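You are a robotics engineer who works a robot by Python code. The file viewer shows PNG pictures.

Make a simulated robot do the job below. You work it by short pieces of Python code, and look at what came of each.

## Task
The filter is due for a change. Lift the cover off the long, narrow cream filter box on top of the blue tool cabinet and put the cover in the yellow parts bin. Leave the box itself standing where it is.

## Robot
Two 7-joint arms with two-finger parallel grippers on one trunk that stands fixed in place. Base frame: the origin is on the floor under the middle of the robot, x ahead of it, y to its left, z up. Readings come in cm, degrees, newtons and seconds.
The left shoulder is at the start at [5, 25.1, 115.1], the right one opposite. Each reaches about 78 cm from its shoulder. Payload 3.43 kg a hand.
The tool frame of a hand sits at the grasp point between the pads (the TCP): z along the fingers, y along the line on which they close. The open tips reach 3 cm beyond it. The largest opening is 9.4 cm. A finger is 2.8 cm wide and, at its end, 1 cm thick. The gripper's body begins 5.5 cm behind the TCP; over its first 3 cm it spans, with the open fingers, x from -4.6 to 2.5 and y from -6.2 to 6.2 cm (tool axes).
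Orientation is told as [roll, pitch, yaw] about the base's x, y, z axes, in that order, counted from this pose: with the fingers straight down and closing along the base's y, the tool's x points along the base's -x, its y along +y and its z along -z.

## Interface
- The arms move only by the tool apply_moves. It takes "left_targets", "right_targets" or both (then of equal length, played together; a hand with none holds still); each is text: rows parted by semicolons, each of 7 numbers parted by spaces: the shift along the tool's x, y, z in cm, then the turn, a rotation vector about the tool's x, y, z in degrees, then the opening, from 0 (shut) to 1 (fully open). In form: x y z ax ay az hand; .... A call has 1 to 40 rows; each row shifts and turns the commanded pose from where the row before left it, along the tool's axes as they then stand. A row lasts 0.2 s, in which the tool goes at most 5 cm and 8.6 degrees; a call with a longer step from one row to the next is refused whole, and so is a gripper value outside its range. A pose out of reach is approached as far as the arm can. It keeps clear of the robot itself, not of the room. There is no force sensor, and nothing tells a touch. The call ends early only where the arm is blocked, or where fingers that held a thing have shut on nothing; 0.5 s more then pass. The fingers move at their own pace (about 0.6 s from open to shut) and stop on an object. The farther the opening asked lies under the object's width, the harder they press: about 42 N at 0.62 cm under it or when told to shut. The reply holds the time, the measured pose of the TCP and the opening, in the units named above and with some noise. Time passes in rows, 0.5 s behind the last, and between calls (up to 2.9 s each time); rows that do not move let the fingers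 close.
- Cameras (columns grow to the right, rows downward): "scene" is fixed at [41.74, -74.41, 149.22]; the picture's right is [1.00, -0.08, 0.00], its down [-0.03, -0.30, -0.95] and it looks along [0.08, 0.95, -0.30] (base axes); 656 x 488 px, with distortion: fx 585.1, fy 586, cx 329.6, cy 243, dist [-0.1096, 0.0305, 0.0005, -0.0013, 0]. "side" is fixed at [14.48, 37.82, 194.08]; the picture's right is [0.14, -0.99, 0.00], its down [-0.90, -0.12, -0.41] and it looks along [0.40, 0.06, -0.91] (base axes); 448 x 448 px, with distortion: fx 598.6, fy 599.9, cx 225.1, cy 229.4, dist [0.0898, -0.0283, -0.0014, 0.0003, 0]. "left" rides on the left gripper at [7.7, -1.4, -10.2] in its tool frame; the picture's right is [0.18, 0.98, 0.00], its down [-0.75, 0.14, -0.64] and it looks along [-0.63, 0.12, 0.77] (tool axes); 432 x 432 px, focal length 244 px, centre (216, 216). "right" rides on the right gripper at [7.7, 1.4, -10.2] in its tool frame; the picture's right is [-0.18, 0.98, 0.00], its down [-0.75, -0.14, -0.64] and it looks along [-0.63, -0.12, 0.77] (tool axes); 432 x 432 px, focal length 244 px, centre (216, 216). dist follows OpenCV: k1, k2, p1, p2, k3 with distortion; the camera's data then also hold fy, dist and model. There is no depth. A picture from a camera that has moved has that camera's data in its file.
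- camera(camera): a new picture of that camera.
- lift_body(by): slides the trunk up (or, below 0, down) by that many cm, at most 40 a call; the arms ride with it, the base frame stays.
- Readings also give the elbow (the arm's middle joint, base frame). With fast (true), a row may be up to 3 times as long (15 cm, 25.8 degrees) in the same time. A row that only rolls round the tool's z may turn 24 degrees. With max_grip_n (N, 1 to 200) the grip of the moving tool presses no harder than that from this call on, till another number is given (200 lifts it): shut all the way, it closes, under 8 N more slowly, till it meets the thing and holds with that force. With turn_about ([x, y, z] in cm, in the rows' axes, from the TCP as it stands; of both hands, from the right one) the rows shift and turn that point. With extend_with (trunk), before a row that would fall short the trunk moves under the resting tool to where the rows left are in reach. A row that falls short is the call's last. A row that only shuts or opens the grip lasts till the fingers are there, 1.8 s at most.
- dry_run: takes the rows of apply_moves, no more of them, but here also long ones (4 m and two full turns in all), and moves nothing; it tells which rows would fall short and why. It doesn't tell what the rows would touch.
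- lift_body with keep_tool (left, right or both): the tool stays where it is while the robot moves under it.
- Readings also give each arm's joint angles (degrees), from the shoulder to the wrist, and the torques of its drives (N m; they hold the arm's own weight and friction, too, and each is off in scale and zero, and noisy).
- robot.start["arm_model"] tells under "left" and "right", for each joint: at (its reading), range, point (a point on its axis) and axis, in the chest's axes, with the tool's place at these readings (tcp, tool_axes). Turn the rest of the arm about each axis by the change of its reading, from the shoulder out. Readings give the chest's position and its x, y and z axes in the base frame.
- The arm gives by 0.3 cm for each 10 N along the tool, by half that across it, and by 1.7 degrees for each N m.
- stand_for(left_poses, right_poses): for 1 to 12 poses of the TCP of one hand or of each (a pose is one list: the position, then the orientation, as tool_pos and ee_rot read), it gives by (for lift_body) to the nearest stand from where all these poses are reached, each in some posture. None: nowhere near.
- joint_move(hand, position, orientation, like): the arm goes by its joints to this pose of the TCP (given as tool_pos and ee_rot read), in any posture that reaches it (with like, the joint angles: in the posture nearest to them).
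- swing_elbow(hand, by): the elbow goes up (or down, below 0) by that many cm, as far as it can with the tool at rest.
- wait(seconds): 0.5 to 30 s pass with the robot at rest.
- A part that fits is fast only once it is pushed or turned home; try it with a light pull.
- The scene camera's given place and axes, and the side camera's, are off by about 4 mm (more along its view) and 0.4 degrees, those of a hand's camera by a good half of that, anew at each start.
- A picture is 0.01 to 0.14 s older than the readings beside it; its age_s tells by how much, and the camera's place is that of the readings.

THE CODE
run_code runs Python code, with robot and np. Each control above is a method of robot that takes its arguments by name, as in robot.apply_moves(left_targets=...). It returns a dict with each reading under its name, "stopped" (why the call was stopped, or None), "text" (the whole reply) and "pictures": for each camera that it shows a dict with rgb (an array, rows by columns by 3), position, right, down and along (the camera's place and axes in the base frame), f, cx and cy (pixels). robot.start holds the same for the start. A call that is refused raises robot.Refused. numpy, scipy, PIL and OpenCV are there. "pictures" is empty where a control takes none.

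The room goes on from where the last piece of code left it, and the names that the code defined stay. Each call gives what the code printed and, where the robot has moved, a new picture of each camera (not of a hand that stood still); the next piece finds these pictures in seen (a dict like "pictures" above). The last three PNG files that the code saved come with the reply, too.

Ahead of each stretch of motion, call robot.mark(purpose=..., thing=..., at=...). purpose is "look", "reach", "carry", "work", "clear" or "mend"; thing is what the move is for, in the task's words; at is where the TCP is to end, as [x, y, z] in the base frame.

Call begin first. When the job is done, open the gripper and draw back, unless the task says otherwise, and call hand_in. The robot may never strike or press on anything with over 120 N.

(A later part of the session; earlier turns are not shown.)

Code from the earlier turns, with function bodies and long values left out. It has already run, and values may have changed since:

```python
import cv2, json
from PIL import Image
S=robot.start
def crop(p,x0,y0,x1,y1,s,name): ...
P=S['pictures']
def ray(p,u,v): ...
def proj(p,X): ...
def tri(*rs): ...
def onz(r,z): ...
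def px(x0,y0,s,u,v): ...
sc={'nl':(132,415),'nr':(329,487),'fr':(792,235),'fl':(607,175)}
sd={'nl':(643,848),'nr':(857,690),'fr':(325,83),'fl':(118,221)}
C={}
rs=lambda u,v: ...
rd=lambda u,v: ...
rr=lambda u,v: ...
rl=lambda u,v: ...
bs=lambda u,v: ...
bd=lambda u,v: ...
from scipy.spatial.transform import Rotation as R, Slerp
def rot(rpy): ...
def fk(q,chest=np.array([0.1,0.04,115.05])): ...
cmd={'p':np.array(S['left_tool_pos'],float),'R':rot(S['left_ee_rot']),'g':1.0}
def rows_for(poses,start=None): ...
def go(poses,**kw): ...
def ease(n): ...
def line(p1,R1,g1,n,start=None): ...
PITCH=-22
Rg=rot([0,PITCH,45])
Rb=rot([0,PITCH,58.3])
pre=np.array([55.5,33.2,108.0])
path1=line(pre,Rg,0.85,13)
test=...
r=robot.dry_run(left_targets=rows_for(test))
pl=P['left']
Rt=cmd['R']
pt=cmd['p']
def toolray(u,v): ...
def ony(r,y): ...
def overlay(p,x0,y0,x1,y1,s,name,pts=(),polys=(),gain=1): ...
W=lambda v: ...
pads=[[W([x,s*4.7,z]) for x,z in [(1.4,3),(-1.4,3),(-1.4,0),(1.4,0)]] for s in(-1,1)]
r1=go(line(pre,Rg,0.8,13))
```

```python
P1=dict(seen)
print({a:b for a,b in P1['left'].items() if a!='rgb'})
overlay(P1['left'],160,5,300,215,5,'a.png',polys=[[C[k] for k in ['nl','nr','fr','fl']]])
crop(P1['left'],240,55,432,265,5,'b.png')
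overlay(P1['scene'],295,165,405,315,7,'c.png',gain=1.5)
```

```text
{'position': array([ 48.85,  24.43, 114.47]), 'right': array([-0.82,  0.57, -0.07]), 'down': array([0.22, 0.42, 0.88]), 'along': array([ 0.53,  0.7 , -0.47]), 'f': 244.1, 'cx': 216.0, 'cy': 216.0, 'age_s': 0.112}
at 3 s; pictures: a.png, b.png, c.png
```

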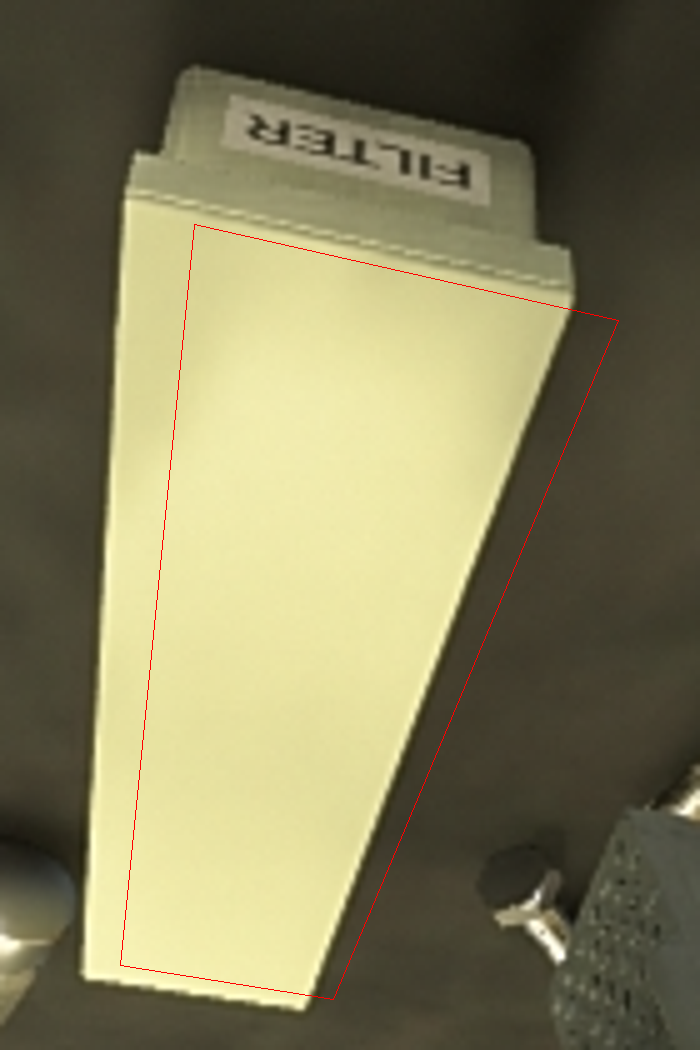

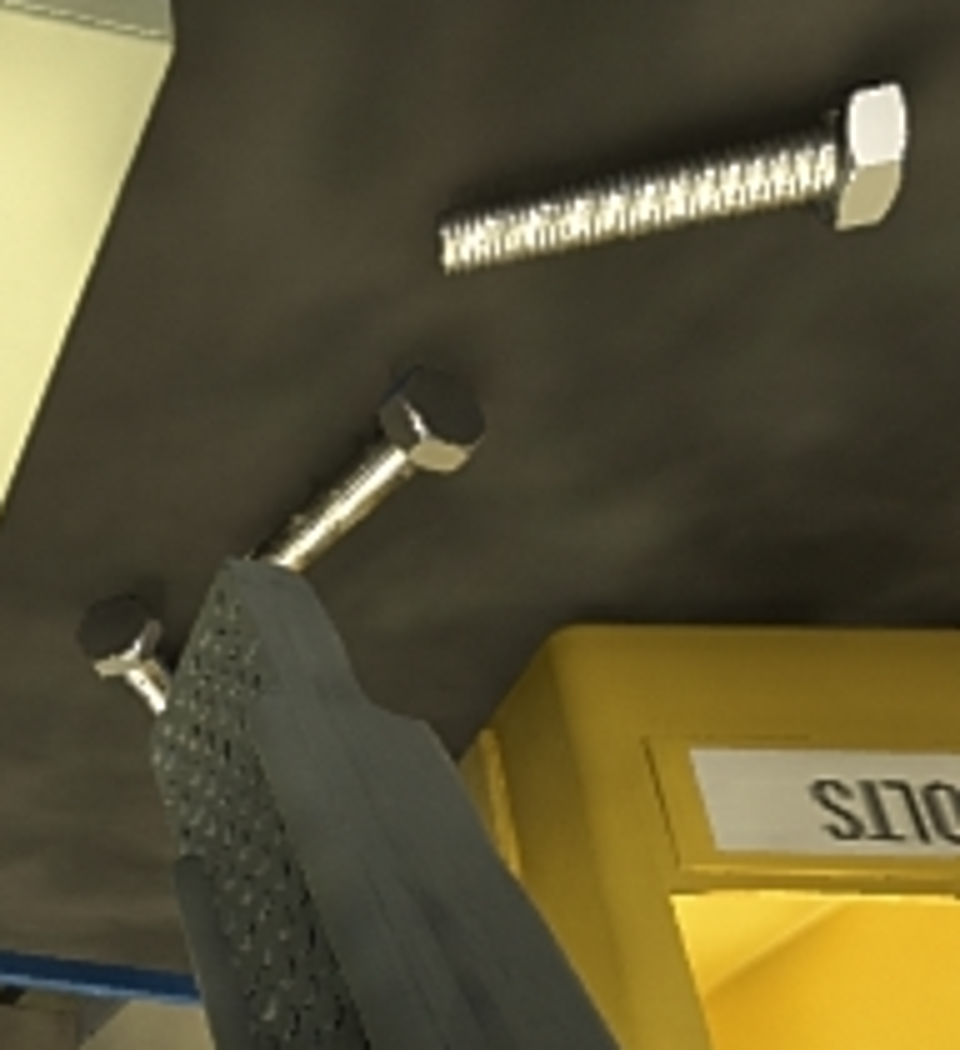

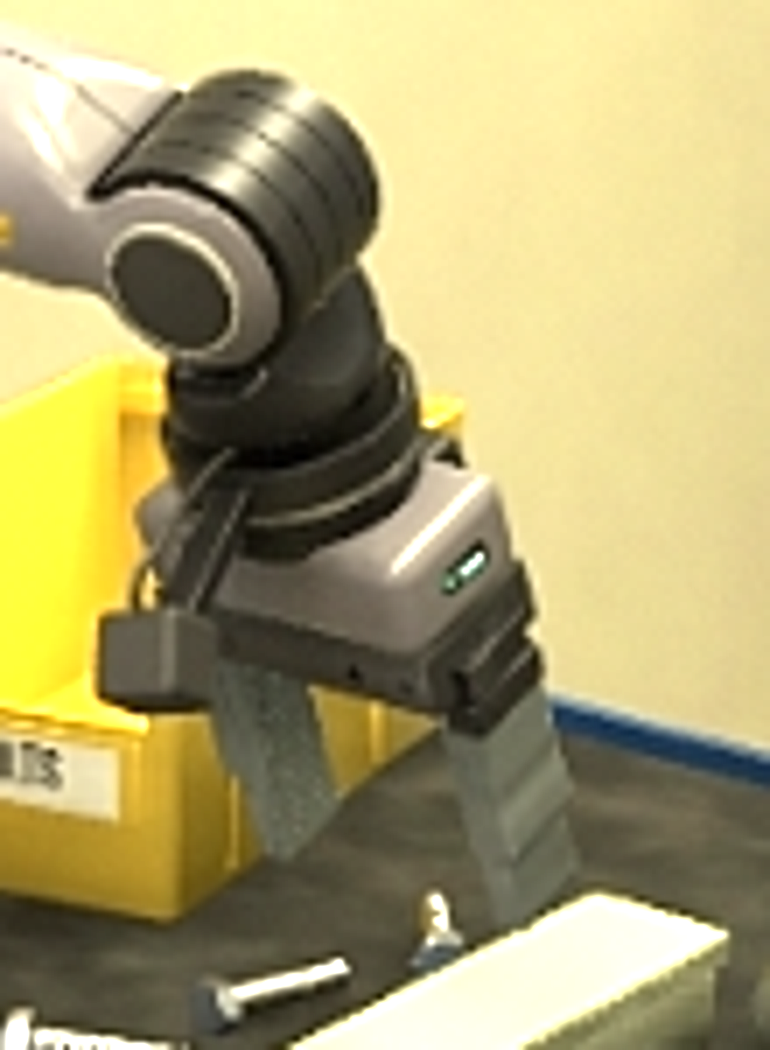

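```python
from scipy.optimize import least_squares
cams={'scene':('scene',P['scene']),'side':('side',P['side']),'l0':('left',P['left']),'r0':('right',P['right']),'l1':('left',P1['left'])}
def adj(p,d):
    A=np.stack([p['right'],p['down'],p['along']],1)
    A2=A@R.from_rotvec(np.radians(d[3:])).as_matrix()
    q=dict(p);q['position']=p['position']+A@d[:3];q['right'],q['down'],q['along']=A2.T
    return q
obs=[]
def add(cam,name,cropdef,uv,s=0.4): obs.append((cam,name,np.array(px(*cropdef,*uv)),s))
for k in sc:
    add('scene','c'+k,(320,275,10),sc[k]);add('side','c'+k,(210,170,9),sd[k])
add('r0','cnl',(362,150,9),(507,226));add('r0','cnr',(362,150,9),(244,416))
for k,uv in dict(nr=(124,198),nl=(574,299),fr=(83,977),fl=(305,1009)).items(): add('l1','c'+k,(160,5,5),uv)
add('l1','snr',(160,5,5),(133,150));add('l1','snl',(160,5,5),(571,249));add('scene','snl',(320,275,10),(133,457));add('r0','snl',(362,150,9),(478,199))
add('l1','fbnr',(160,5,5),(186,62),1);add('l1','fbnl',(160,5,5),(532,142),1)
add('scene','fbnl',(320,275,10),(152,580),.7);add('r0','fbnl',(362,150,9),(378,150),.7);add('l0','fbnl',(150,215,6),(224,215),.7);add('side','fbnl',(210,170,9),(638,888),.7)
add('scene','fbnr',(320,275,10),(325,642),.7);add('r0','fbnr',(362,150,9),(172,312),.7)
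for k,a,b in [('Bnl',(122,310),(508,832)),('Bnr',(565,378),(846,470)),('Bfr',(891,180),(320,63)),('Bfl',(490,125),(-15,370)),('fBbnl',(150,695),(578,923)),('fBbnr',(560,773),(860,622)),('flipl',(160,493),(568,850)),('flipr',(527,553),(832,565)),('flab1',(496,658),(828,632)),('flab2',(496,577),(820,605))]:
    add('scene',k,(250,200,8),a,.7);add('side',k,(0,140,5),b,1.5 if k=='Bfl' else .7)
add('l1','fBbnr',(240,55,5),(558,626),1);add('l0','fBbnr',(150,215,6),(803,252),1)
add('l1','flipr',(240,55,5),(672,893),1);add('l1','flab1',(240,55,5),(690,749),.5);add('l1','flab2',(240,55,5),(720,850),.5);add('l0','flab1',(150,215,6),(860,305),.5)
add('l1','fbolt',(240,55,5),(442,245),1);add('l0','fbolt',(150,215,6),(444,218),.7)
pr=np.array(S['right_tool_pos']);Rr=rot(S['right_ee_rot']);p1=np.array(r1['left_tool_pos']);R1=rot(r1['left_ee_rot'])
known={'k1':pr+Rr@[1.35,-5.9,3],'k2':pr+Rr@[-1.35,-5.9,3],'k3':p1+R1@[1.35,5.05,3],'k4':p1+R1@[-1.35,5.05,3],
 'k5':pt+Rt@[1.35,-5.05,3],'k6':pt+Rt@[-1.35,-5.05,3],'k7':pt+Rt@[1.35,5.05,3],'k8':pt+Rt@[-1.35,5.05,3]}
add('scene','k1',(100,80,5),(558,1040),.7);add('scene','k2',(100,80,5),(665,1042),.7)
add('scene','k3',(295,165,7),(285,863),.7);add('scene','k4',(295,165,7),(343,805),.7)
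add('l0','k5',(40,120,7),(628,140),1.5);add('l0','k6',(40,120,7),(643,440),2);add('l0','k7',(265,150,7),(248,135),1.5);add('l0','k8',(265,150,7),(133,390),2)
free=sorted({o[1] for o in obs if o[1][0]=='f'})
def solve():
    free=sorted({o[1] for o in obs if o[1][0]=='f'})
    x0=np.r_[np.zeros(24),[59.5,36.9,99.4,45,16.5,5.2,1.0],[50,65,108.3,58.3,22.8,14.7]]
    for f in free: x0=np.r_[x0,tri(*[ray(cams[o[0]][1],*o[2]) for o in obs if o[1]==f])[0]]
    idx={'scene':0,'side':6,'left':12,'right':18}
    def pts(x):
        D=dict(known)
        for pre_,b in (('c',x[24:30]),('B',x[31:37])):
            u=np.array([np.cos(np.radians(b[3])),np.sin(np.radians(b[3])),0]);v=np.array([-u[1],u[0],0])
            for k,(a,c) in dict(nl=(-1,1),nr=(-1,-1),fr=(1,-1),fl=(1,1)).items(): D[pre_+k]=b[:3]+a*u*b[4]/2+c*v*b[5]/2
        for k in('nl','nr'):D['s'+k]=D['c'+k]-[0,0,x[30]]
        for i,f in enumerate(free):D[f]=x[37+3*i:40+3*i]
        return D
    def res(x):
        D=pts(x);cs={k:adj(p,x[idx[m]:idx[m]+6]) for k,(m,p) in cams.items()}
        r=[(proj(cs[c],D[n])[0]-uv)/s for c,n,uv,s in obs]
        sg=np.array([.3,.3,.5,.3,.3,.3])
        r+=[x[0:6]/sg,x[6:12]/sg,x[12:18]/(sg*.55),x[18:24]/(sg*.55)]
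        zs=np.array([D[k][2] for k in['fbnl','fbnr','fBbnl','fBbnr']]);r.append((zs-zs.mean())/.08)
        return np.concatenate(r)
    so=least_squares(res,x0);sdv=np.sqrt(np.diag(np.linalg.inv(so.jac.T@so.jac)))
    x=so.x;print('chi',2*so.cost,len(so.fun)-len(x));print(x[:24].reshape(4,6));print('cover',x[24:31],sdv[24:31]);print('bin',x[31:37],sdv[31:37])
    D=pts(x)
    for f in free:print(f,D[f])
    return x,D,{m:x[i:i+6] for m,i in idx.items()}
X,D,CAL=solve()
```

```text
chi 115.49786650827001 88
[[ 0.09  0.35  0.42  0.31  0.06 -0.09]
 [ 0.2  -0.02 -0.22  0.1   0.35 -0.22]
 [ 0.14  0.05  0.17  0.17 -0.17  0.16]
 [ 0.16 -0.24 -0.66  0.21  0.23 -0.11]]
cover [ 59.16  36.53 100.1   44.9   16.32   5.11   0.97] [0.06 0.08 0.09 0.13 0.07 0.03 0.04]
bin [ 50.12  64.53 108.89  58.51  22.95  14.83] [0.1  0.16 0.14 0.26 0.16 0.12]
fBbnl [38.32 58.7  96.54]
fBbnr [50.22 51.39 96.53]
fbnl [51.96 32.45 96.53]
fbnr [55.08 29.32 96.54]
fbolt [49.93 39.3  97.17]
flab1 [ 48.47  51.98 100.01]
flab2 [ 48.46  51.9  102.4 ]
flipl [ 38.89  58.05 103.25]
flipr [ 49.45  51.6  103.3 ]
at 3 s; pictures: none, as the robot has not moved
```

```python
cmd['p']=0.5*(cmd['p']+p1)
cov=X[24:31];ug=np.array([np.cos(np.radians(45)),np.sin(np.radians(45)),0])
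grasp=np.array([cov[0],cov[1],101.9])-0.9*ug
robot.mark(purpose="reach",thing="cover of the cream filter box",at=[round(float(a),1) for a in grasp])
r2=go(line(grasp,Rg,0.68,6))
p=r2['pictures'].get('left') or robot.camera(camera='left')['pictures']['left']
overlay(adj(p,CAL['left']),60,0,380,290,3,'a.png',polys=[[D['c'+k] for k in ['nl','nr','fr','fl']]])
p=r2['pictures'].get('scene') or robot.camera(camera='scene')['pictures']['scene']
overlay(adj(p,CAL['scene']),320,260,420,350,9,'b.png',gain=1.3)
print(grasp)
```

```text
time_s: 4.8
left_tool_pos: [58.63, 36.0, 101.83]
left_ee_rot: [0.2, -22.0, 45.0]
left_grip_width: 6.4
left_joint angles: [-59.0, 145.9, 43.4, 73.9, -79.0, 66.8, -103.1]
left_joint torques: [11.25, 2.06, 6.14, -4.06, -0.45, -0.18, 0.05]
left_elbow: [27.53, 40.56, 126.73]
right_tool_pos: [34.05, 2.45, 123.89]
right_ee_rot: [0.1, 0.2, 0.1]
right_grip_width: 9.38
right_joint angles: [124.0, 1.4, -76.5, 75.3, 121.3, -110.0, 83.7]
right_joint torques: [11.88, 2.95, 5.4, -1.29, 0.11, 0.11, 0.03]
right_elbow: [29.51, -24.04, 132.2]
left joints allow a turn about the tool's z of: [70.0, -270.0]
trunk travel left (down, up): [-36.6, 6.6]
chest position: [0.04, 0.0, 115.15]
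chest axes: [[1.0, 0.0, 0.0001], [0.0, 1.0, -0.0001], [-0.0001, 0.0001, 1.0]]
[ 58.52  35.89 101.9 ]
at 5 s; pictures: scene, left, side, a.png, b.png
```

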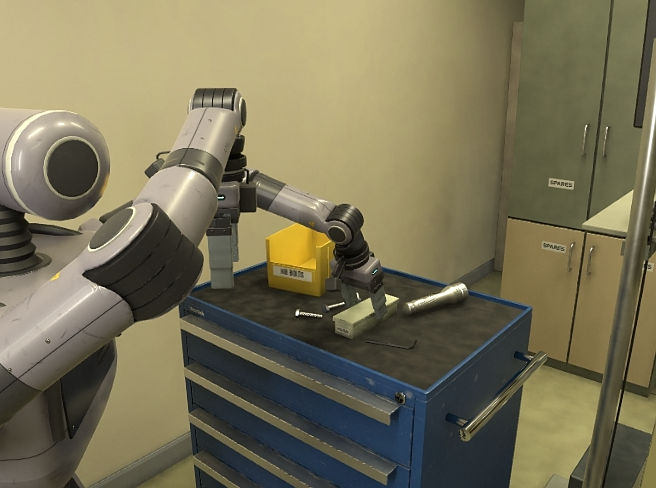

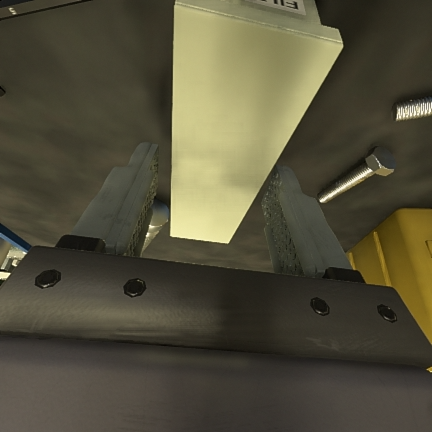

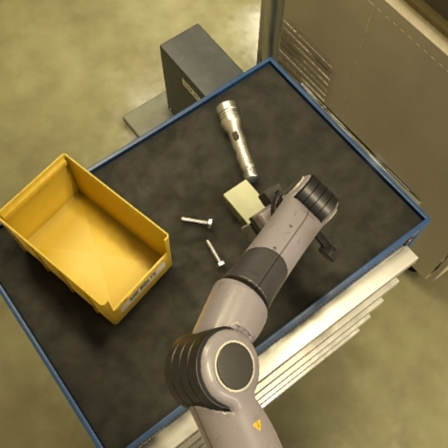

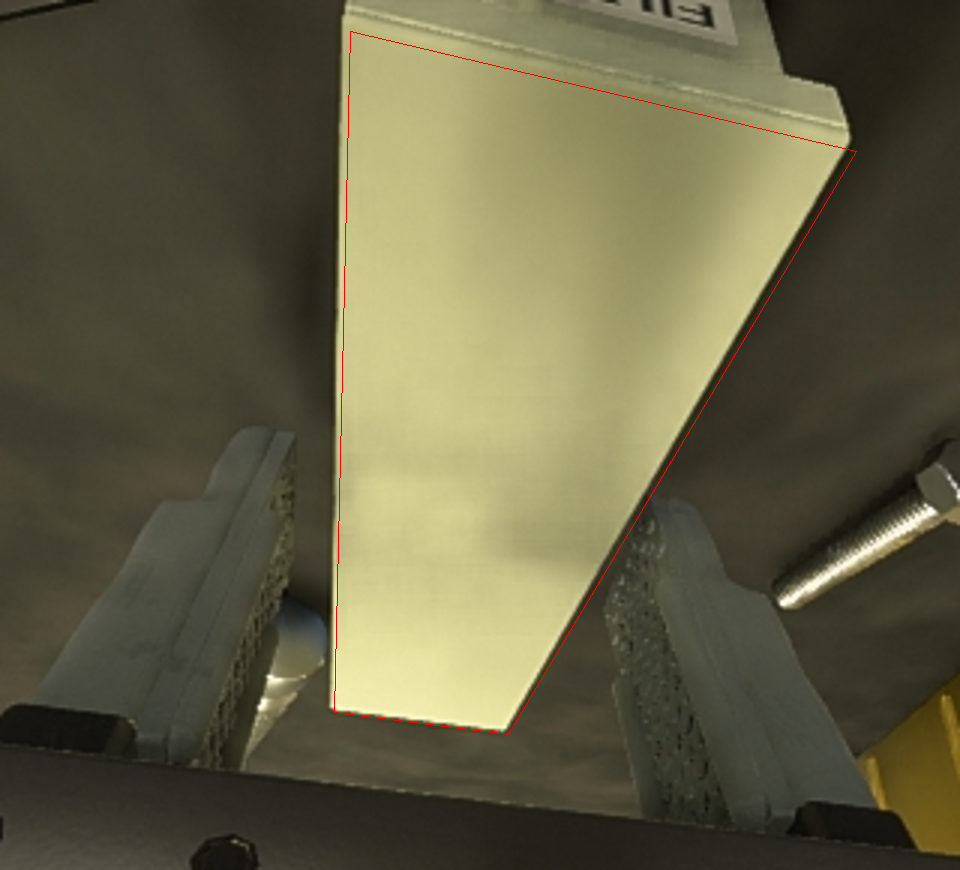

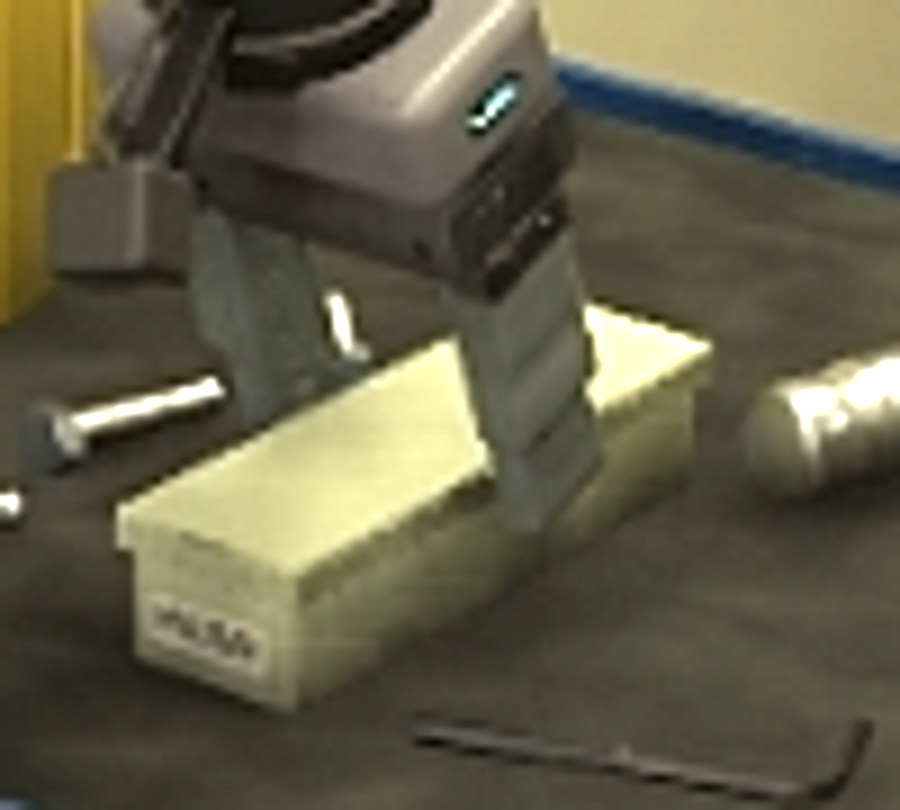

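```python
P2=dict(seen)
r3=go([(grasp,Rg,0.0)],max_grip_n=12)
if 3.8<r3['left_grip_width']<5.4:
    robot.mark(purpose="carry",thing="cover of the cream filter box",at=[49.4,63.4,100.3])
    r4=go(line(grasp+[0,0,4.5],Rg,0.0,6))
    p=r4['pictures'].get('scene') or robot.camera(camera='scene')['pictures']['scene']
    overlay(adj(p,CAL['scene']),315,245,420,350,9,'b.png',gain=1.3)
```

```text
time_s: 6.3
left_tool_pos: [58.64, 36.0, 101.83]
left_ee_rot: [0.2, -22.0, 45.0]
left_grip_width: 5.09
left_joint angles: [-59.0, 145.8, 43.4, 74.0, -79.0, 66.8, -103.1]
left_joint torques: [10.89, 2.47, 6.28, -4.45, -0.36, -0.14, 0.0]
left_elbow: [27.53, 40.56, 126.73]
right_tool_pos: [34.06, 2.44, 123.88]
right_ee_rot: [0.1, 0.2, 0.1]
right_grip_width: 9.38
right_joint angles: [124.0, 1.4, -76.5, 75.3, 121.3, -110.0, 83.7]
right_joint torques: [11.99, 3.1, 5.22, -1.0, 0.11, 0.03, 0.01]
right_elbow: [29.51, -24.04, 132.2]
left joints allow a turn about the tool's z of: [70.0, -270.0]
trunk travel left (down, up): [-36.6, 6.6]
chest position: [0.04, -0.01, 115.15]
chest axes: [[1.0, 0.0, 0.0], [0.0, 1.0, 0.0], [0.0, 0.0, 1.0]]
time_s: 7.9
left_tool_pos: [58.67, 35.88, 106.21]
left_ee_rot: [0.2, -22.0, 45.0]
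left_grip_width: 5.09
left_joint angles: [-54.9, 146.5, 44.3, 71.8, -76.0, 71.4, -106.5]
left_joint torques: [11.12, 3.19, 6.27, -4.97, -0.32, -0.1, -0.02]
left_elbow: [26.66, 40.52, 128.61]
right_tool_pos: [34.05, 2.44, 123.88]
right_ee_rot: [0.1, 0.2, 0.1]
right_grip_width: 9.38
right_joint angles: [124.0, 1.4, -76.5, 75.3, 121.3, -110.0, 83.7]
right_joint torques: [11.79, 2.98, 5.3, -1.13, 0.11, 0.05, 0.0]
right_elbow: [29.51, -24.04, 132.2]
left joints allow a turn about the tool's z of: [60.0, -270.0]
trunk travel left (down, up): [-36.6, 6.6]
chest position: [0.04, -0.01, 115.15]
chest axes: [[1.0, 0.0, 0.0], [0.0, 1.0, 0.0], [0.0, 0.0, 1.0]]
at 8 s; pictures: scene, left, side, b.png
```

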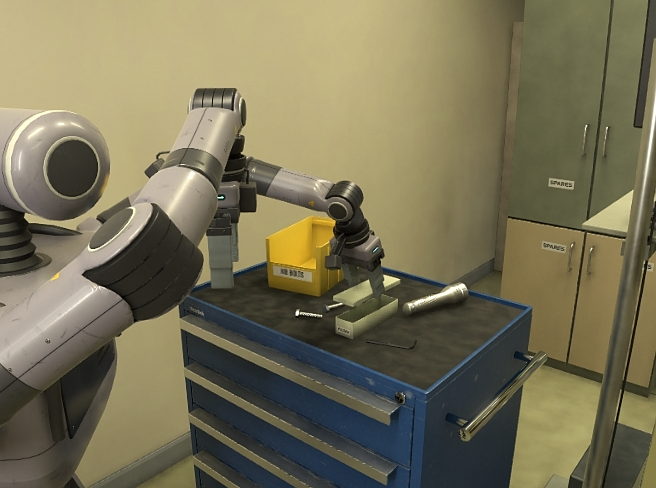

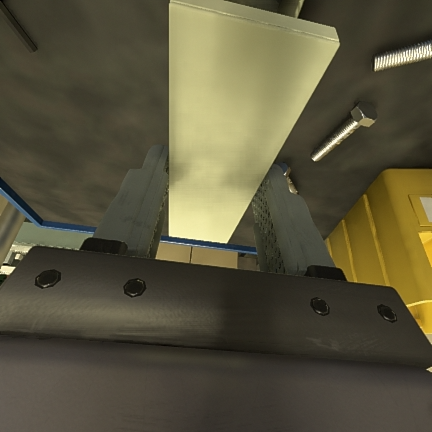

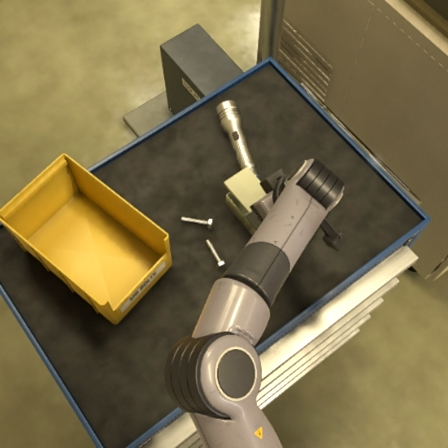

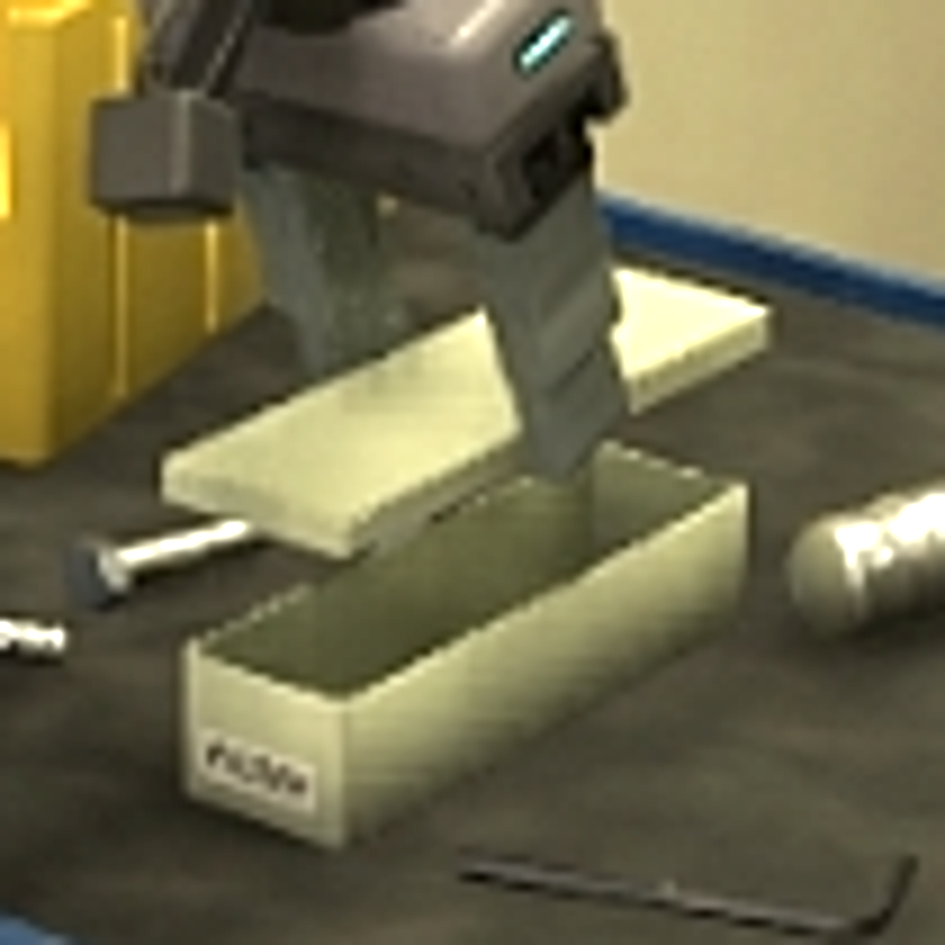

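```python
bn=X[31:37];ub=np.array([np.cos(np.radians(bn[3])),np.sin(np.radians(bn[3])),0]);vb=np.array([-ub[1],ub[0],0])
Rb=rot([0,PITCH,bn[3]])
over=np.array([bn[0],bn[1],113.6])-1.2*ub
a=cmd['p'].copy();ctrl=[a,a+[-1.0,1.5,9.0],over+[1.8,-8,3.2],over]
tt=np.linspace(0,1,400)[:,None]
cur=(1-tt)**3*ctrl[0]+3*(1-tt)**2*tt*ctrl[1]+3*(1-tt)*tt**2*ctrl[2]+tt**3*ctrl[3]
sl_=np.r_[0,np.cumsum(np.linalg.norm(np.diff(cur,axis=0),axis=1))];print(sl_[-1]);sl_/=sl_[-1]
slp=Slerp([0,1],R.from_matrix([Rg,Rb]))
carry=[(np.array([np.interp(s,sl_,cur[:,i]) for i in range(3)]),slp(min(s,1)).as_matrix(),0.0) for s in ease(14)]
lid_t=np.array([Rg.T@(D['c'+k]-[0,0,1.5]-grasp) for k in ['nl','nr','fr','fl']])
ok=True
for p_,R_,_ in carry:
    w=p_+lid_t@R_.T
    w=np.concatenate([np.linspace(w[i],w[(i+1)%4],10) for i in range(4)])
    l=np.stack([(w-bn[:3])@ub,(w-bn[:3])@vb,w[:,2]-bn[2]],1)
    d=np.linalg.norm(np.maximum(np.c_[np.abs(l[:,0])-bn[4]/2,np.abs(l[:,1])-bn[5]/2,l[:,2]],0),axis=1).min()
    print(p_,round(d,1)); ok&=d>1.2
place=over.copy();place[2]=100.3
r=robot.dry_run(left_targets=rows_for(carry+[(place,Rb,0.)]));print(r['text'])
if ok and 'every row is in reach' in r['text']:
    robot.mark(purpose="carry",thing="cover, to the yellow parts bin",at=[round(float(a),1) for a in place])
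    r5=go(carry)
```

```text
32.6641567608588
[ 58.47  35.98 106.86] 13.6
[ 58.26  36.41 108.11] 13.2
[ 57.81  37.47 109.79] 12.0
[ 57.09  39.32 111.5 ] 10.2
[ 56.17  41.84 112.93] 7.8
[ 55.14  44.81 114.  ] 5.3
[ 54.05  48.04 114.71] 3.2
[ 52.98  51.32 115.08] 2.9
[ 51.98  54.5  115.15] 3.0
[ 51.11  57.41 114.98] 2.8
[ 50.4   59.91 114.61] 2.4
[ 49.89  61.84 114.16] 2.0
[ 49.59  63.07 113.77] 1.6
[ 49.49  63.51 113.6 ] 1.4
every row is in reach
time_s: 10.9
left_tool_pos: [49.54, 63.53, 113.64]
left_ee_rot: [-0.1, -22.1, 58.4]
left_grip_width: 5.09
left_joint angles: [-43.5, 124.9, 37.5, 51.5, -79.2, 80.7, -135.1]
left_joint torques: [7.76, 7.77, 5.59, -3.65, -0.34, -0.36, -0.01]
left_elbow: [18.32, 48.83, 127.19]
right_tool_pos: [34.05, 2.44, 123.89]
right_ee_rot: [0.1, 0.2, 0.1]
right_grip_width: 9.38
right_joint angles: [123.9, 1.5, -76.5, 75.6, 121.3, -109.9, 83.8]
right_joint torques: [12.05, 2.72, 5.3, -1.15, 0.11, 0.07, 0.0]
right_elbow: [29.34, -24.25, 132.18]
left joints allow a turn about the tool's z of: [30.0, -310.0]
trunk travel left (down, up): [-36.6, 6.6]
chest position: [0.11, -0.01, 115.03]
chest axes: [[1.0, 0.0, 0.0001], [0.0, 1.0, 0.0], [-0.0001, 0.0, 1.0]]
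at 11 s; pictures: scene, left, side
```

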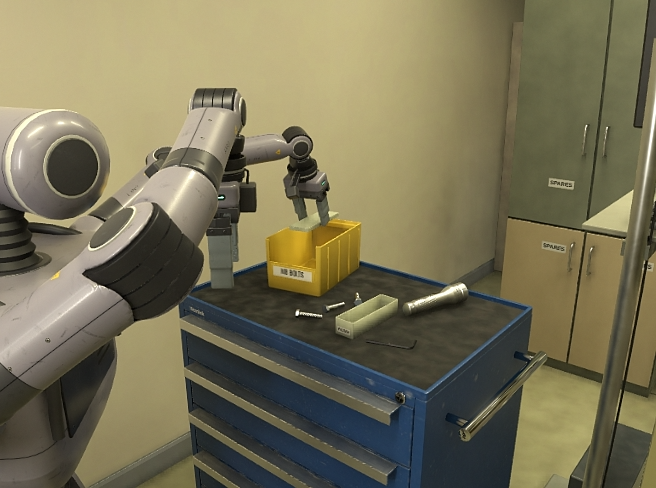

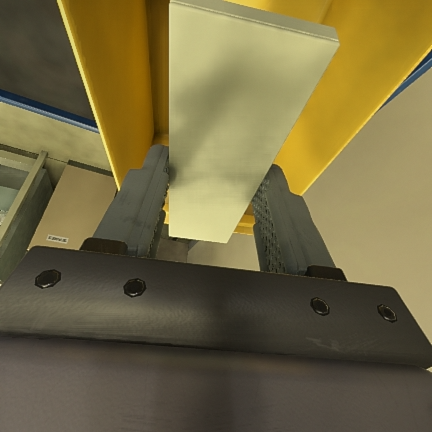

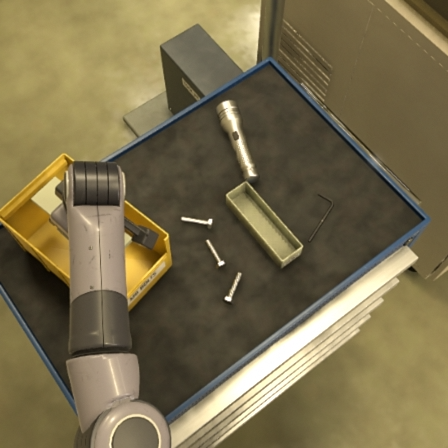

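```python
P3=dict(seen)
pl3=adj(P3['left'],CAL['left']);psc=adj(P['scene'],CAL['scene']);psd=adj(P['side'],CAL['side'])
rim=[D['B'+k] for k in ['nl','nr','fr','fl']]
def dense(L): return np.concatenate([np.linspace(L[i],L[(i+1)%len(L)],12) for i in range(len(L))])
loc=lambda w:np.array([(w-bn[:3])@ub,(w-bn[:3])@vb,w[2]])
Wb=lambda a,b,z:np.array([bn[0],bn[1],z])+a*ub+b*vb
overlay(pl3,0,0,432,300,2,'a.png',polys=[[Wb(-7,bn[5]/2,bn[2]),Wb(-7,-bn[5]/2,bn[2]),rim[2],rim[3]]])
for uv in [(57,0),(90,105),(116,187),(431,49),(380,108),(303,194)]:
    print(uv,loc(onz(ray(pl3,*uv),bn[2])))
# floor corners
for z in [96.6,96.8,97.0,97.2]:
    print(z,loc(onz(ray(psc,*px(250,200,8,503,465)),z)),loc(onz(ray(psc,*px(250,200,8,410,520)),z)),loc(onz(ray(psd,*px(0,140,5,395,262)),z)),loc(onz(ray(psd,*px(0,140,5,140,497)),z)),loc(onz(ray(psd,*px(0,140,5,800,583)),z)))
print([loc(D[k]) for k in ['fBbnl','fBbnr','flipl','flipr']])
p5=np.array(r5['left_tool_pos']);R5=rot(r5['left_ee_rot'])
box=lambda x0,x1,y0,y1,z:[p5+R5@[x,y,z] for x,y in[(x0,y0),(x1,y0),(x1,y1),(x0,y1)]]
overlay(adj(P3['scene'],CAL['scene']),260,120,370,300,6,'b.png',polys=[box(-2.5,2.5,-5.6,5.6,-7.5),box(-2.5,2.5,-5.6,5.6,-11)],pts=[p5+R5@[7.7,-1.4,-10.2]],gain=1.3)
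overlay(adj(P3['side'],CAL['side']),0,140,190,330,5,'c.png',polys=[box(-2.5,2.5,-5.6,5.6,-11),rim],pts=[p5+R5@[7.7,-1.4,-10.2]])
print(loc(p5),loc(place+Rb@[7.7,-1.4,-10.2]))
```

```text
(57, 0) [ -6.7   -7.44 108.89]
(90, 105) [ -2.04  -7.51 108.89]
(116, 187) [  5.89  -7.61 108.89]
(431, 49) [ -7.95   7.28 108.89]
(380, 108) [ -5.16   7.32 108.89]
(303, 194) [  2.85   7.26 108.89]
96.6 [12.54  7.67 96.6 ] [ 6.1   7.74 96.6 ] [11.09 -6.67 96.6 ] [11.28  5.58 96.6 ] [-8.69 -6.69 96.6 ]
96.8 [12.02  7.39 96.8 ] [ 5.6   7.46 96.8 ] [10.98 -6.63 96.8 ] [11.17  5.6  96.8 ] [-8.76 -6.64 96.8 ]
97.0 [11.5   7.11 97.  ] [ 5.11  7.18 97.  ] [10.88 -6.58 97.  ] [11.06  5.62 97.  ] [-8.82 -6.6  97.  ]
97.2 [10.99  6.83 97.2 ] [ 4.62  6.9  97.2 ] [10.77 -6.53 97.2 ] [10.95  5.64 97.2 ] [-8.89 -6.55 97.2 ]
[array([-11.14,   7.01,  96.54]), array([-11.15,  -6.95,  96.53]), array([-11.39,   6.18, 103.25]), array([-11.37,  -6.18, 103.3 ])]
[ -1.16  -0.03 113.64] [-12.16  -1.4  106.87]
at 11 s; pictures: a.png, b.png, c.png
```

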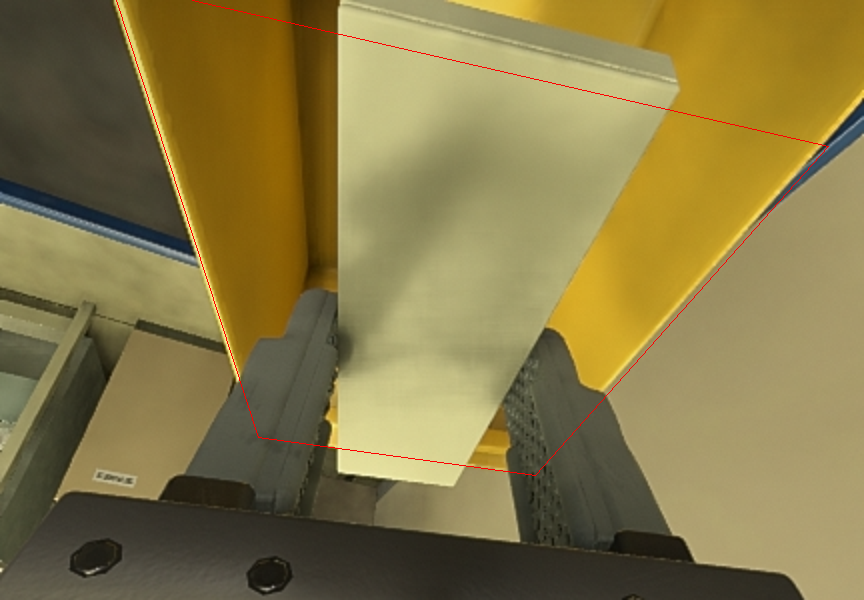

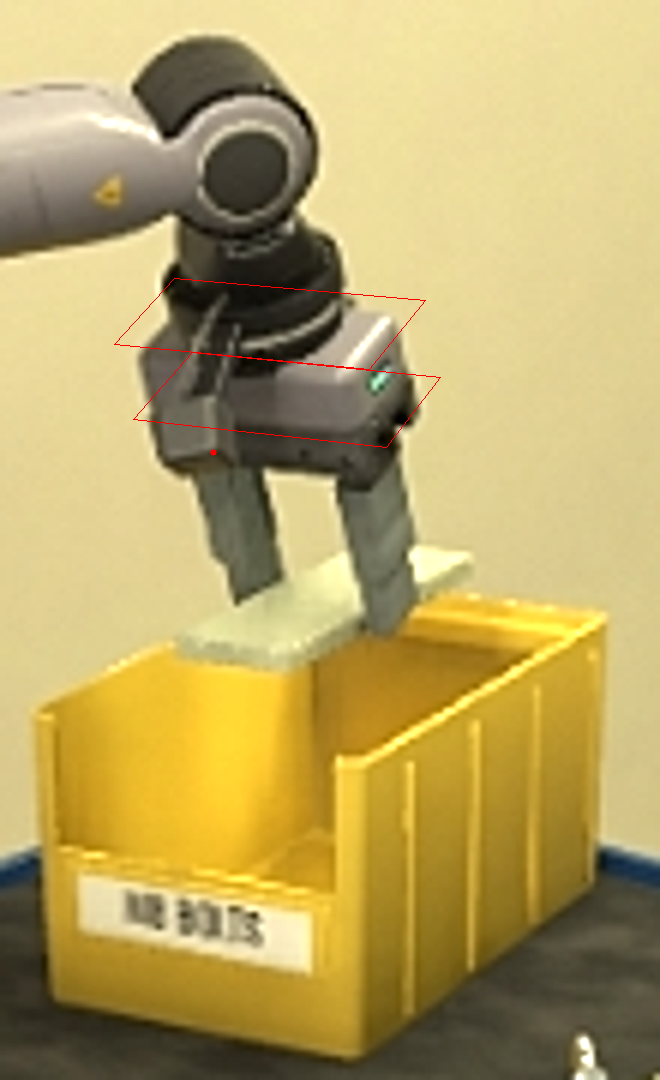

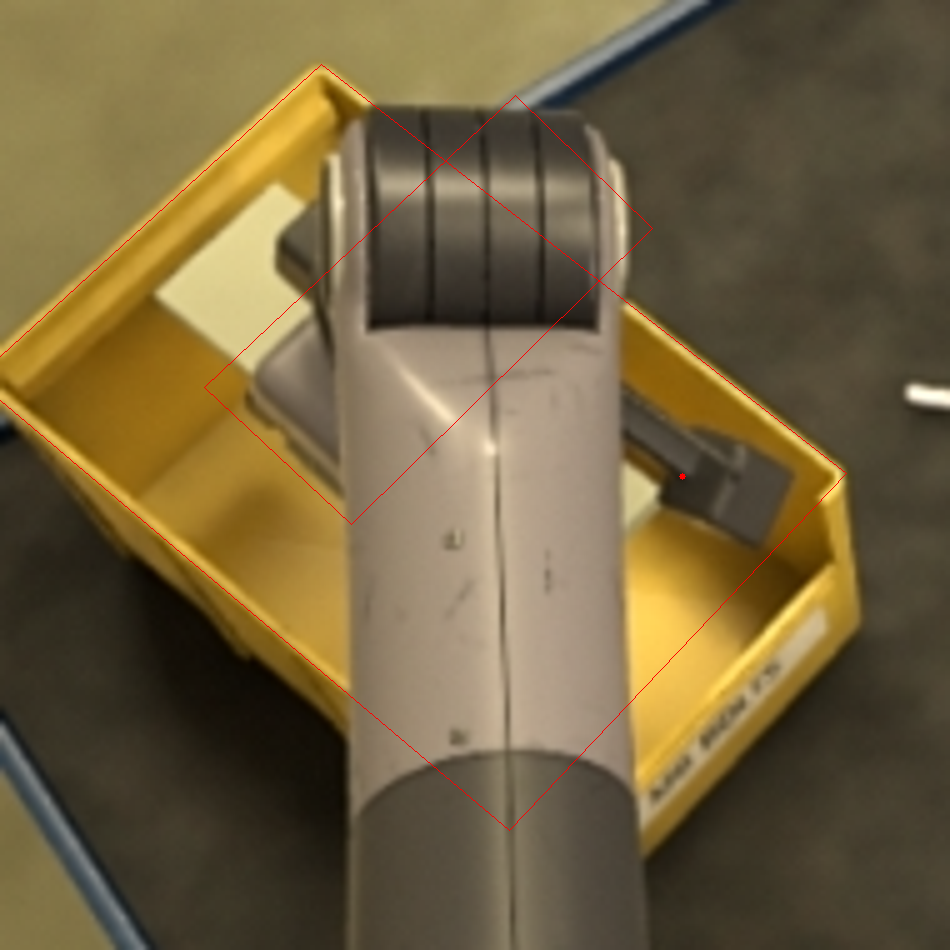

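```python
for z in [96.6,96.8,97.0,97.2,97.5]:
    print(z,[loc(onz(ray(pl3,*px(0,0,2,*uv)),z))[:2] for uv in [(293,0),(308,265),(335,268),(660,0),(630,45)]])
def stretch(p,x0,y0,x1,y1,s,name):
    g=p['rgb'][y0:y1,x0:x1].astype(float)[...,:2].mean(2)
    lo,hi=np.percentile(g,[2,98]);g=np.clip((g-lo)/(hi-lo),0,1)*255
    Image.fromarray(g.astype(np.uint8)).resize(((x1-x0)*s,(y1-y0)*s),Image.BICUBIC).save(name)
stretch(P3['scene'],285,235,325,275,22,'a.png')
stretch(P3['left'],110,0,180,160,6,'b.png')
stretch(P['side'],5,165,175,320,6,'c.png')
```

```text
96.6 [array([-2.31, -6.98]), array([11.29, -7.19]), array([11.14, -5.49]), array([-4.96,  6.74]), array([-3.43,  6.38])]
96.8 [array([-2.39, -6.94]), array([11.09, -7.14]), array([10.94, -5.46]), array([-5.02,  6.67]), array([-3.5 ,  6.31])]
97.0 [array([-2.47, -6.89]), array([10.89, -7.09]), array([10.75, -5.42]), array([-5.08,  6.6 ]), array([-3.58,  6.25])]
97.2 [array([-2.55, -6.84]), array([10.69, -7.04]), array([10.55, -5.39]), array([-5.14,  6.53]), array([-3.65,  6.18])]
97.5 [array([-2.68, -6.77]), array([10.39, -6.97]), array([10.25, -5.34]), array([-5.23,  6.42]), array([-3.76,  6.08])]
at 11 s; pictures: a.png, b.png, c.png
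```

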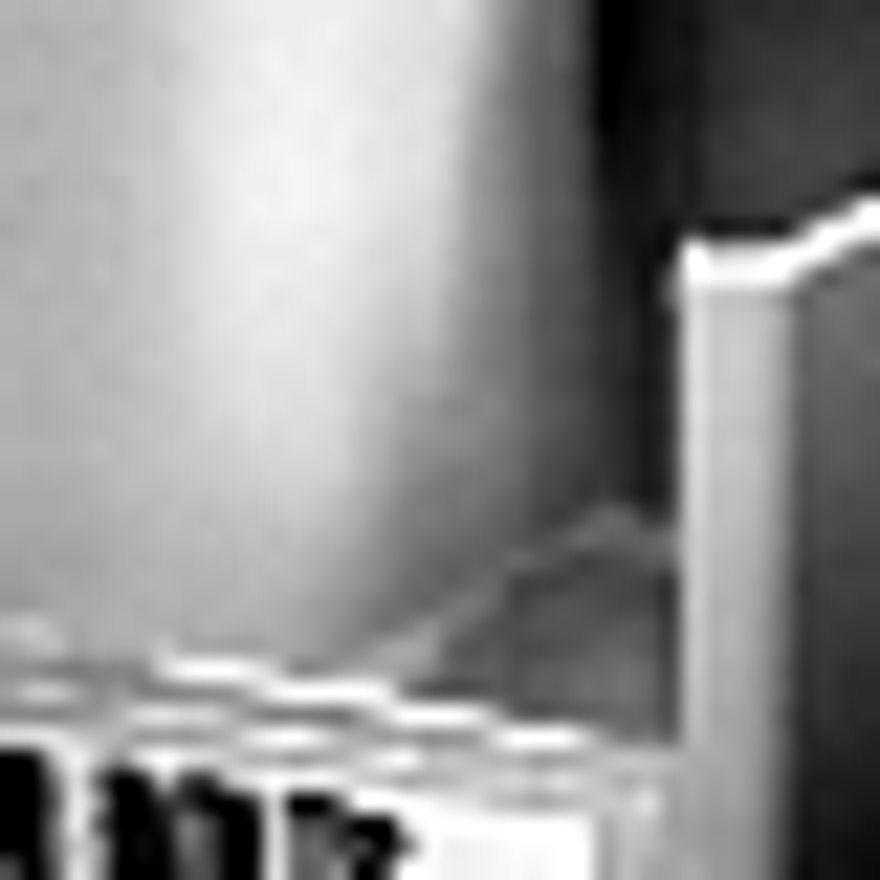

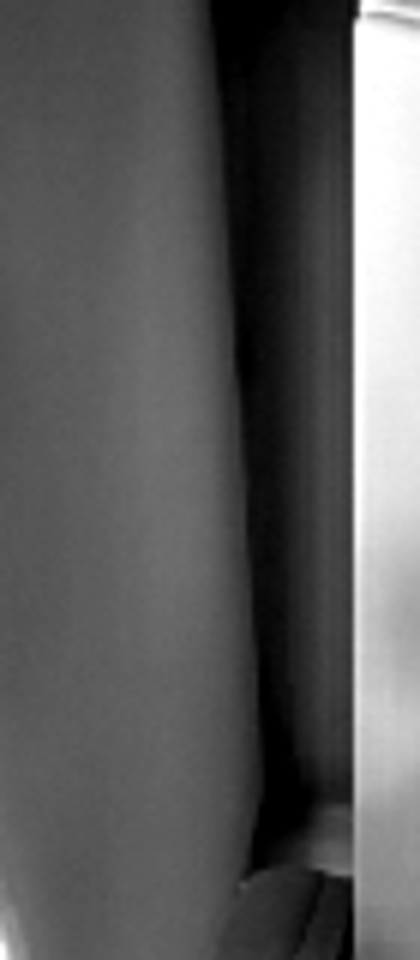

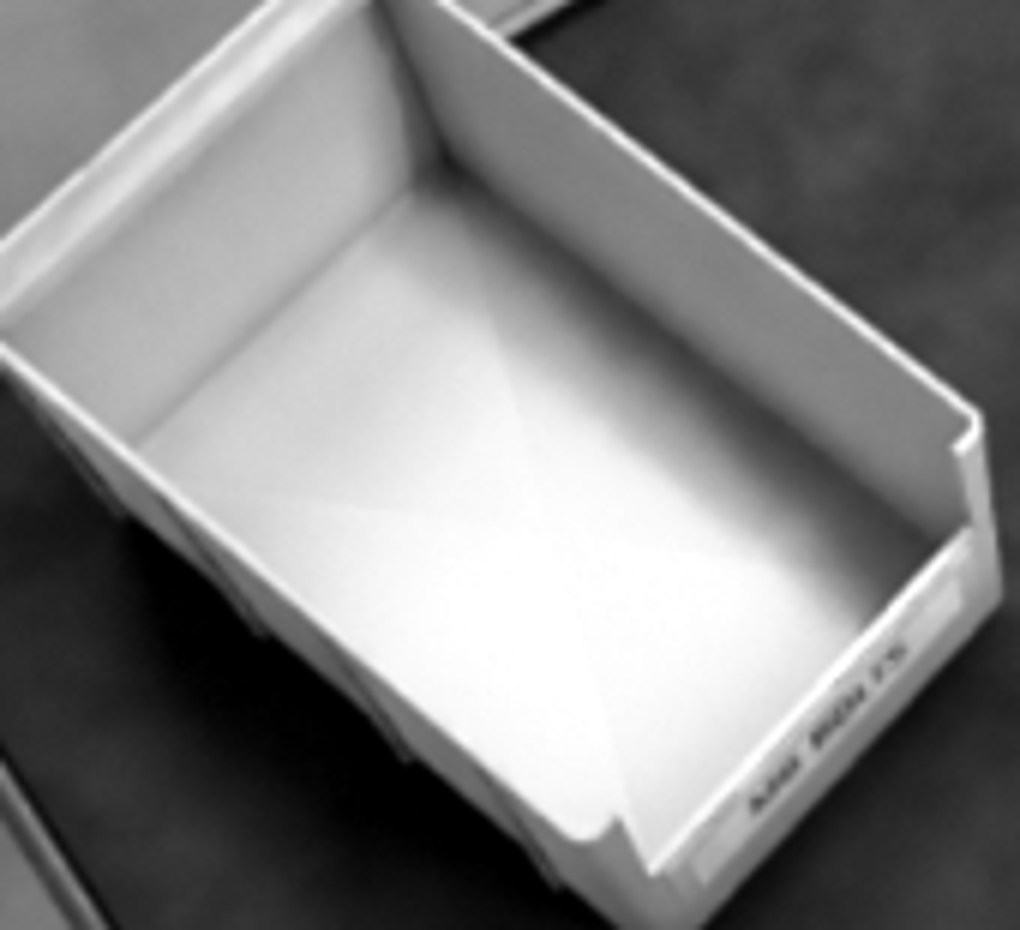

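```python
place=over-0.1*vb+0.2*ub;place[2]=100.3
robot.mark(purpose="carry",thing="cover, to the yellow parts bin",at=[round(float(a),1) for a in place])
r6=go(line(place,Rb,0.0,10))
overlay(robot.camera(camera='scene')['pictures']['scene'],250,180,380,310,7,'a.png',gain=1.2)
```

```text
time_s: 13.2
left_tool_pos: [49.75, 63.61, 100.29]
left_ee_rot: [-0.1, -22.1, 58.4]
left_grip_width: 5.09
left_joint angles: [-54.1, 118.6, 34.8, 61.6, -82.4, 64.7, -126.2]
left_joint torques: [8.24, 6.4, 6.28, -3.33, -0.28, -0.26, 0.01]
left_elbow: [18.1, 50.98, 122.85]
right_tool_pos: [34.06, 2.44, 123.88]
right_ee_rot: [0.1, 0.2, 0.1]
right_grip_width: 9.38
right_joint angles: [124.0, 1.5, -76.5, 75.4, 121.3, -110.0, 83.7]
right_joint torques: [11.92, 3.16, 5.51, -1.2, 0.08, 0.06, 0.04]
right_elbow: [29.91, -23.99, 132.05]
left joints allow a turn about the tool's z of: [40.0, -300.0]
trunk travel left (down, up): [-36.6, 6.6]
chest position: [0.06, 0.03, 114.98]
chest axes: [[1.0, 0.0, -0.0001], [0.0, 1.0, 0.0], [0.0001, 0.0, 1.0]]
at 13 s; pictures: scene, left, side, a.png
```

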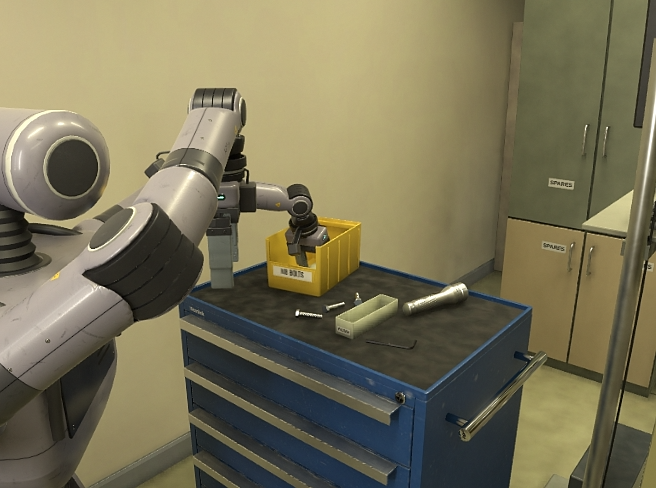

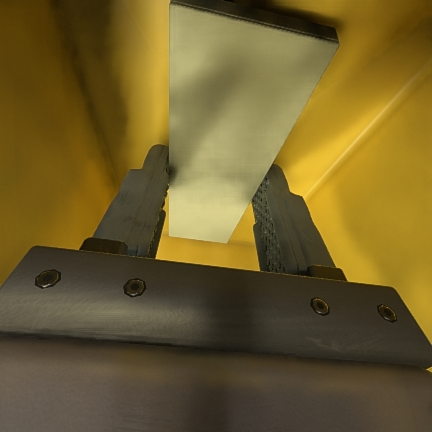

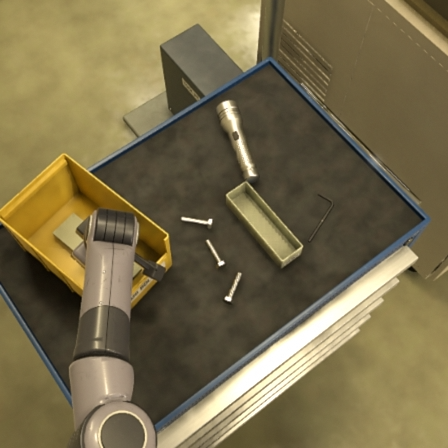

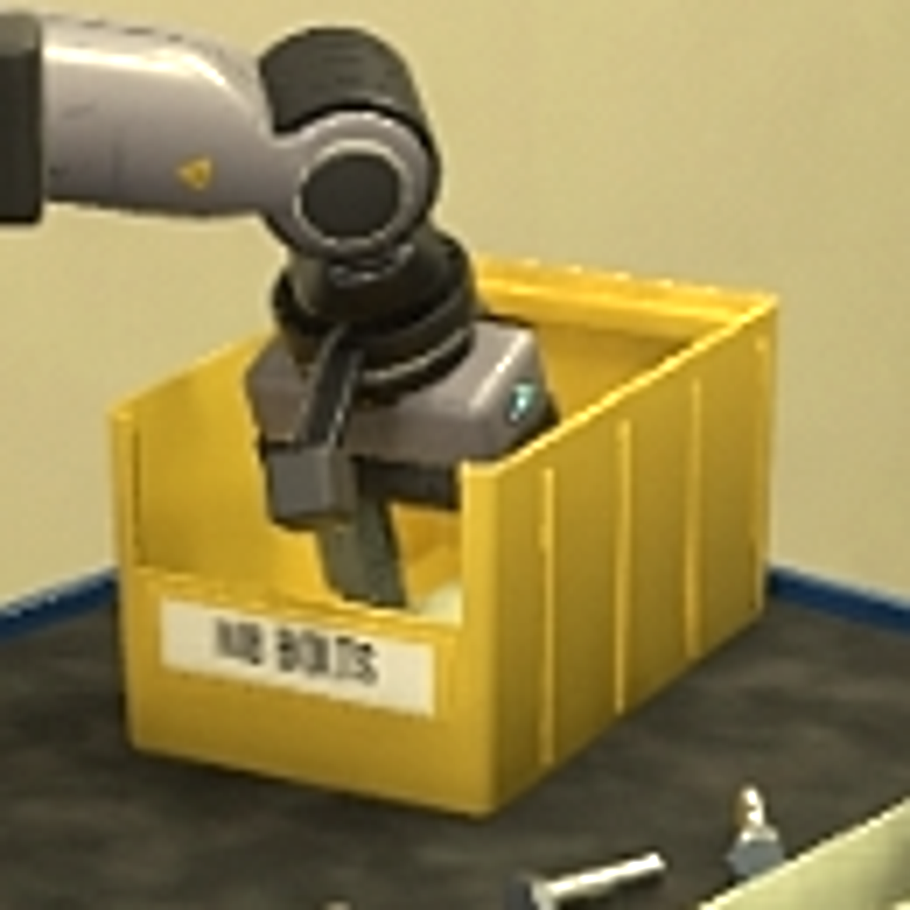

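```python
end=place-15*ub;end[2]=119
ctrl=[place,place+[0,0,9]-1*ub,place+[0,0,17]-5*ub,end]
cur=(1-tt)**3*ctrl[0]+3*(1-tt)**2*tt*ctrl[1]+3*(1-tt)*tt**2*ctrl[2]+tt**3*ctrl[3]
sl_=np.r_[0,np.cumsum(np.linalg.norm(np.diff(cur,axis=0),axis=1))];sl_/=sl_[-1]
back=[]
for s in ease(11):
    p_=np.array([np.interp(s,sl_,cur[:,i]) for i in range(3)])
    back.append((p_,Rb,0.72 if p_[2]<113.5 else 1.0))
r=robot.dry_run(left_targets=rows_for(back));print(r['text'])
if 'every row is in reach' in r['text']:
    robot.mark(purpose="clear",thing="cover in the yellow parts bin",at=[round(float(a),1) for a in end])
    r7=go([(place,Rb,0.72)]+back)
    a=robot.camera(camera='side')['pictures']['side'];b=robot.camera(camera='scene')['pictures']['scene']
    Image.fromarray(np.hstack([P['side']['rgb'][80:340,0:350],a['rgb'][80:340,0:350]])).resize((1400,520),Image.BICUBIC).save('a.png')
    Image.fromarray(np.vstack([P['scene']['rgb'][205:360,250:480],b['rgb'][205:360,250:480]])).resize((805,1085),Image.BICUBIC).save('b.png')
```

```text
every row is in reach
time_s: 16.4
left_tool_pos: [41.9, 50.82, 119.04]
left_ee_rot: [-0.2, -22.2, 58.4]
left_grip_width: 9.39
left_joint angles: [-19.1, 116.8, 38.2, 90.4, -85.4, 98.5, -108.9]
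left_joint torques: [5.39, 9.26, 7.36, -3.57, -0.28, -0.14, -0.04]
left_elbow: [11.3, 51.4, 127.93]
right_tool_pos: [34.06, 2.44, 123.88]
right_ee_rot: [0.1, 0.2, 0.1]
right_grip_width: 9.38
right_joint angles: [123.9, 1.5, -76.5, 75.5, 121.3, -109.9, 83.7]
right_joint torques: [12.07, 3.61, 5.5, -1.21, 0.06, 0.06, -0.01]
right_elbow: [29.41, -24.0, 132.03]
left joints allow a turn about the tool's z of: [60.0, -280.0]
trunk travel left (down, up): [-36.6, 6.6]
chest position: [0.06, 0.03, 115.01]
chest axes: [[1.0, 0.0, 0.0], [0.0, 1.0, 0.0], [0.0, 0.0, 1.0]]
at 16 s; pictures: scene, left, side, a.png, b.png
```

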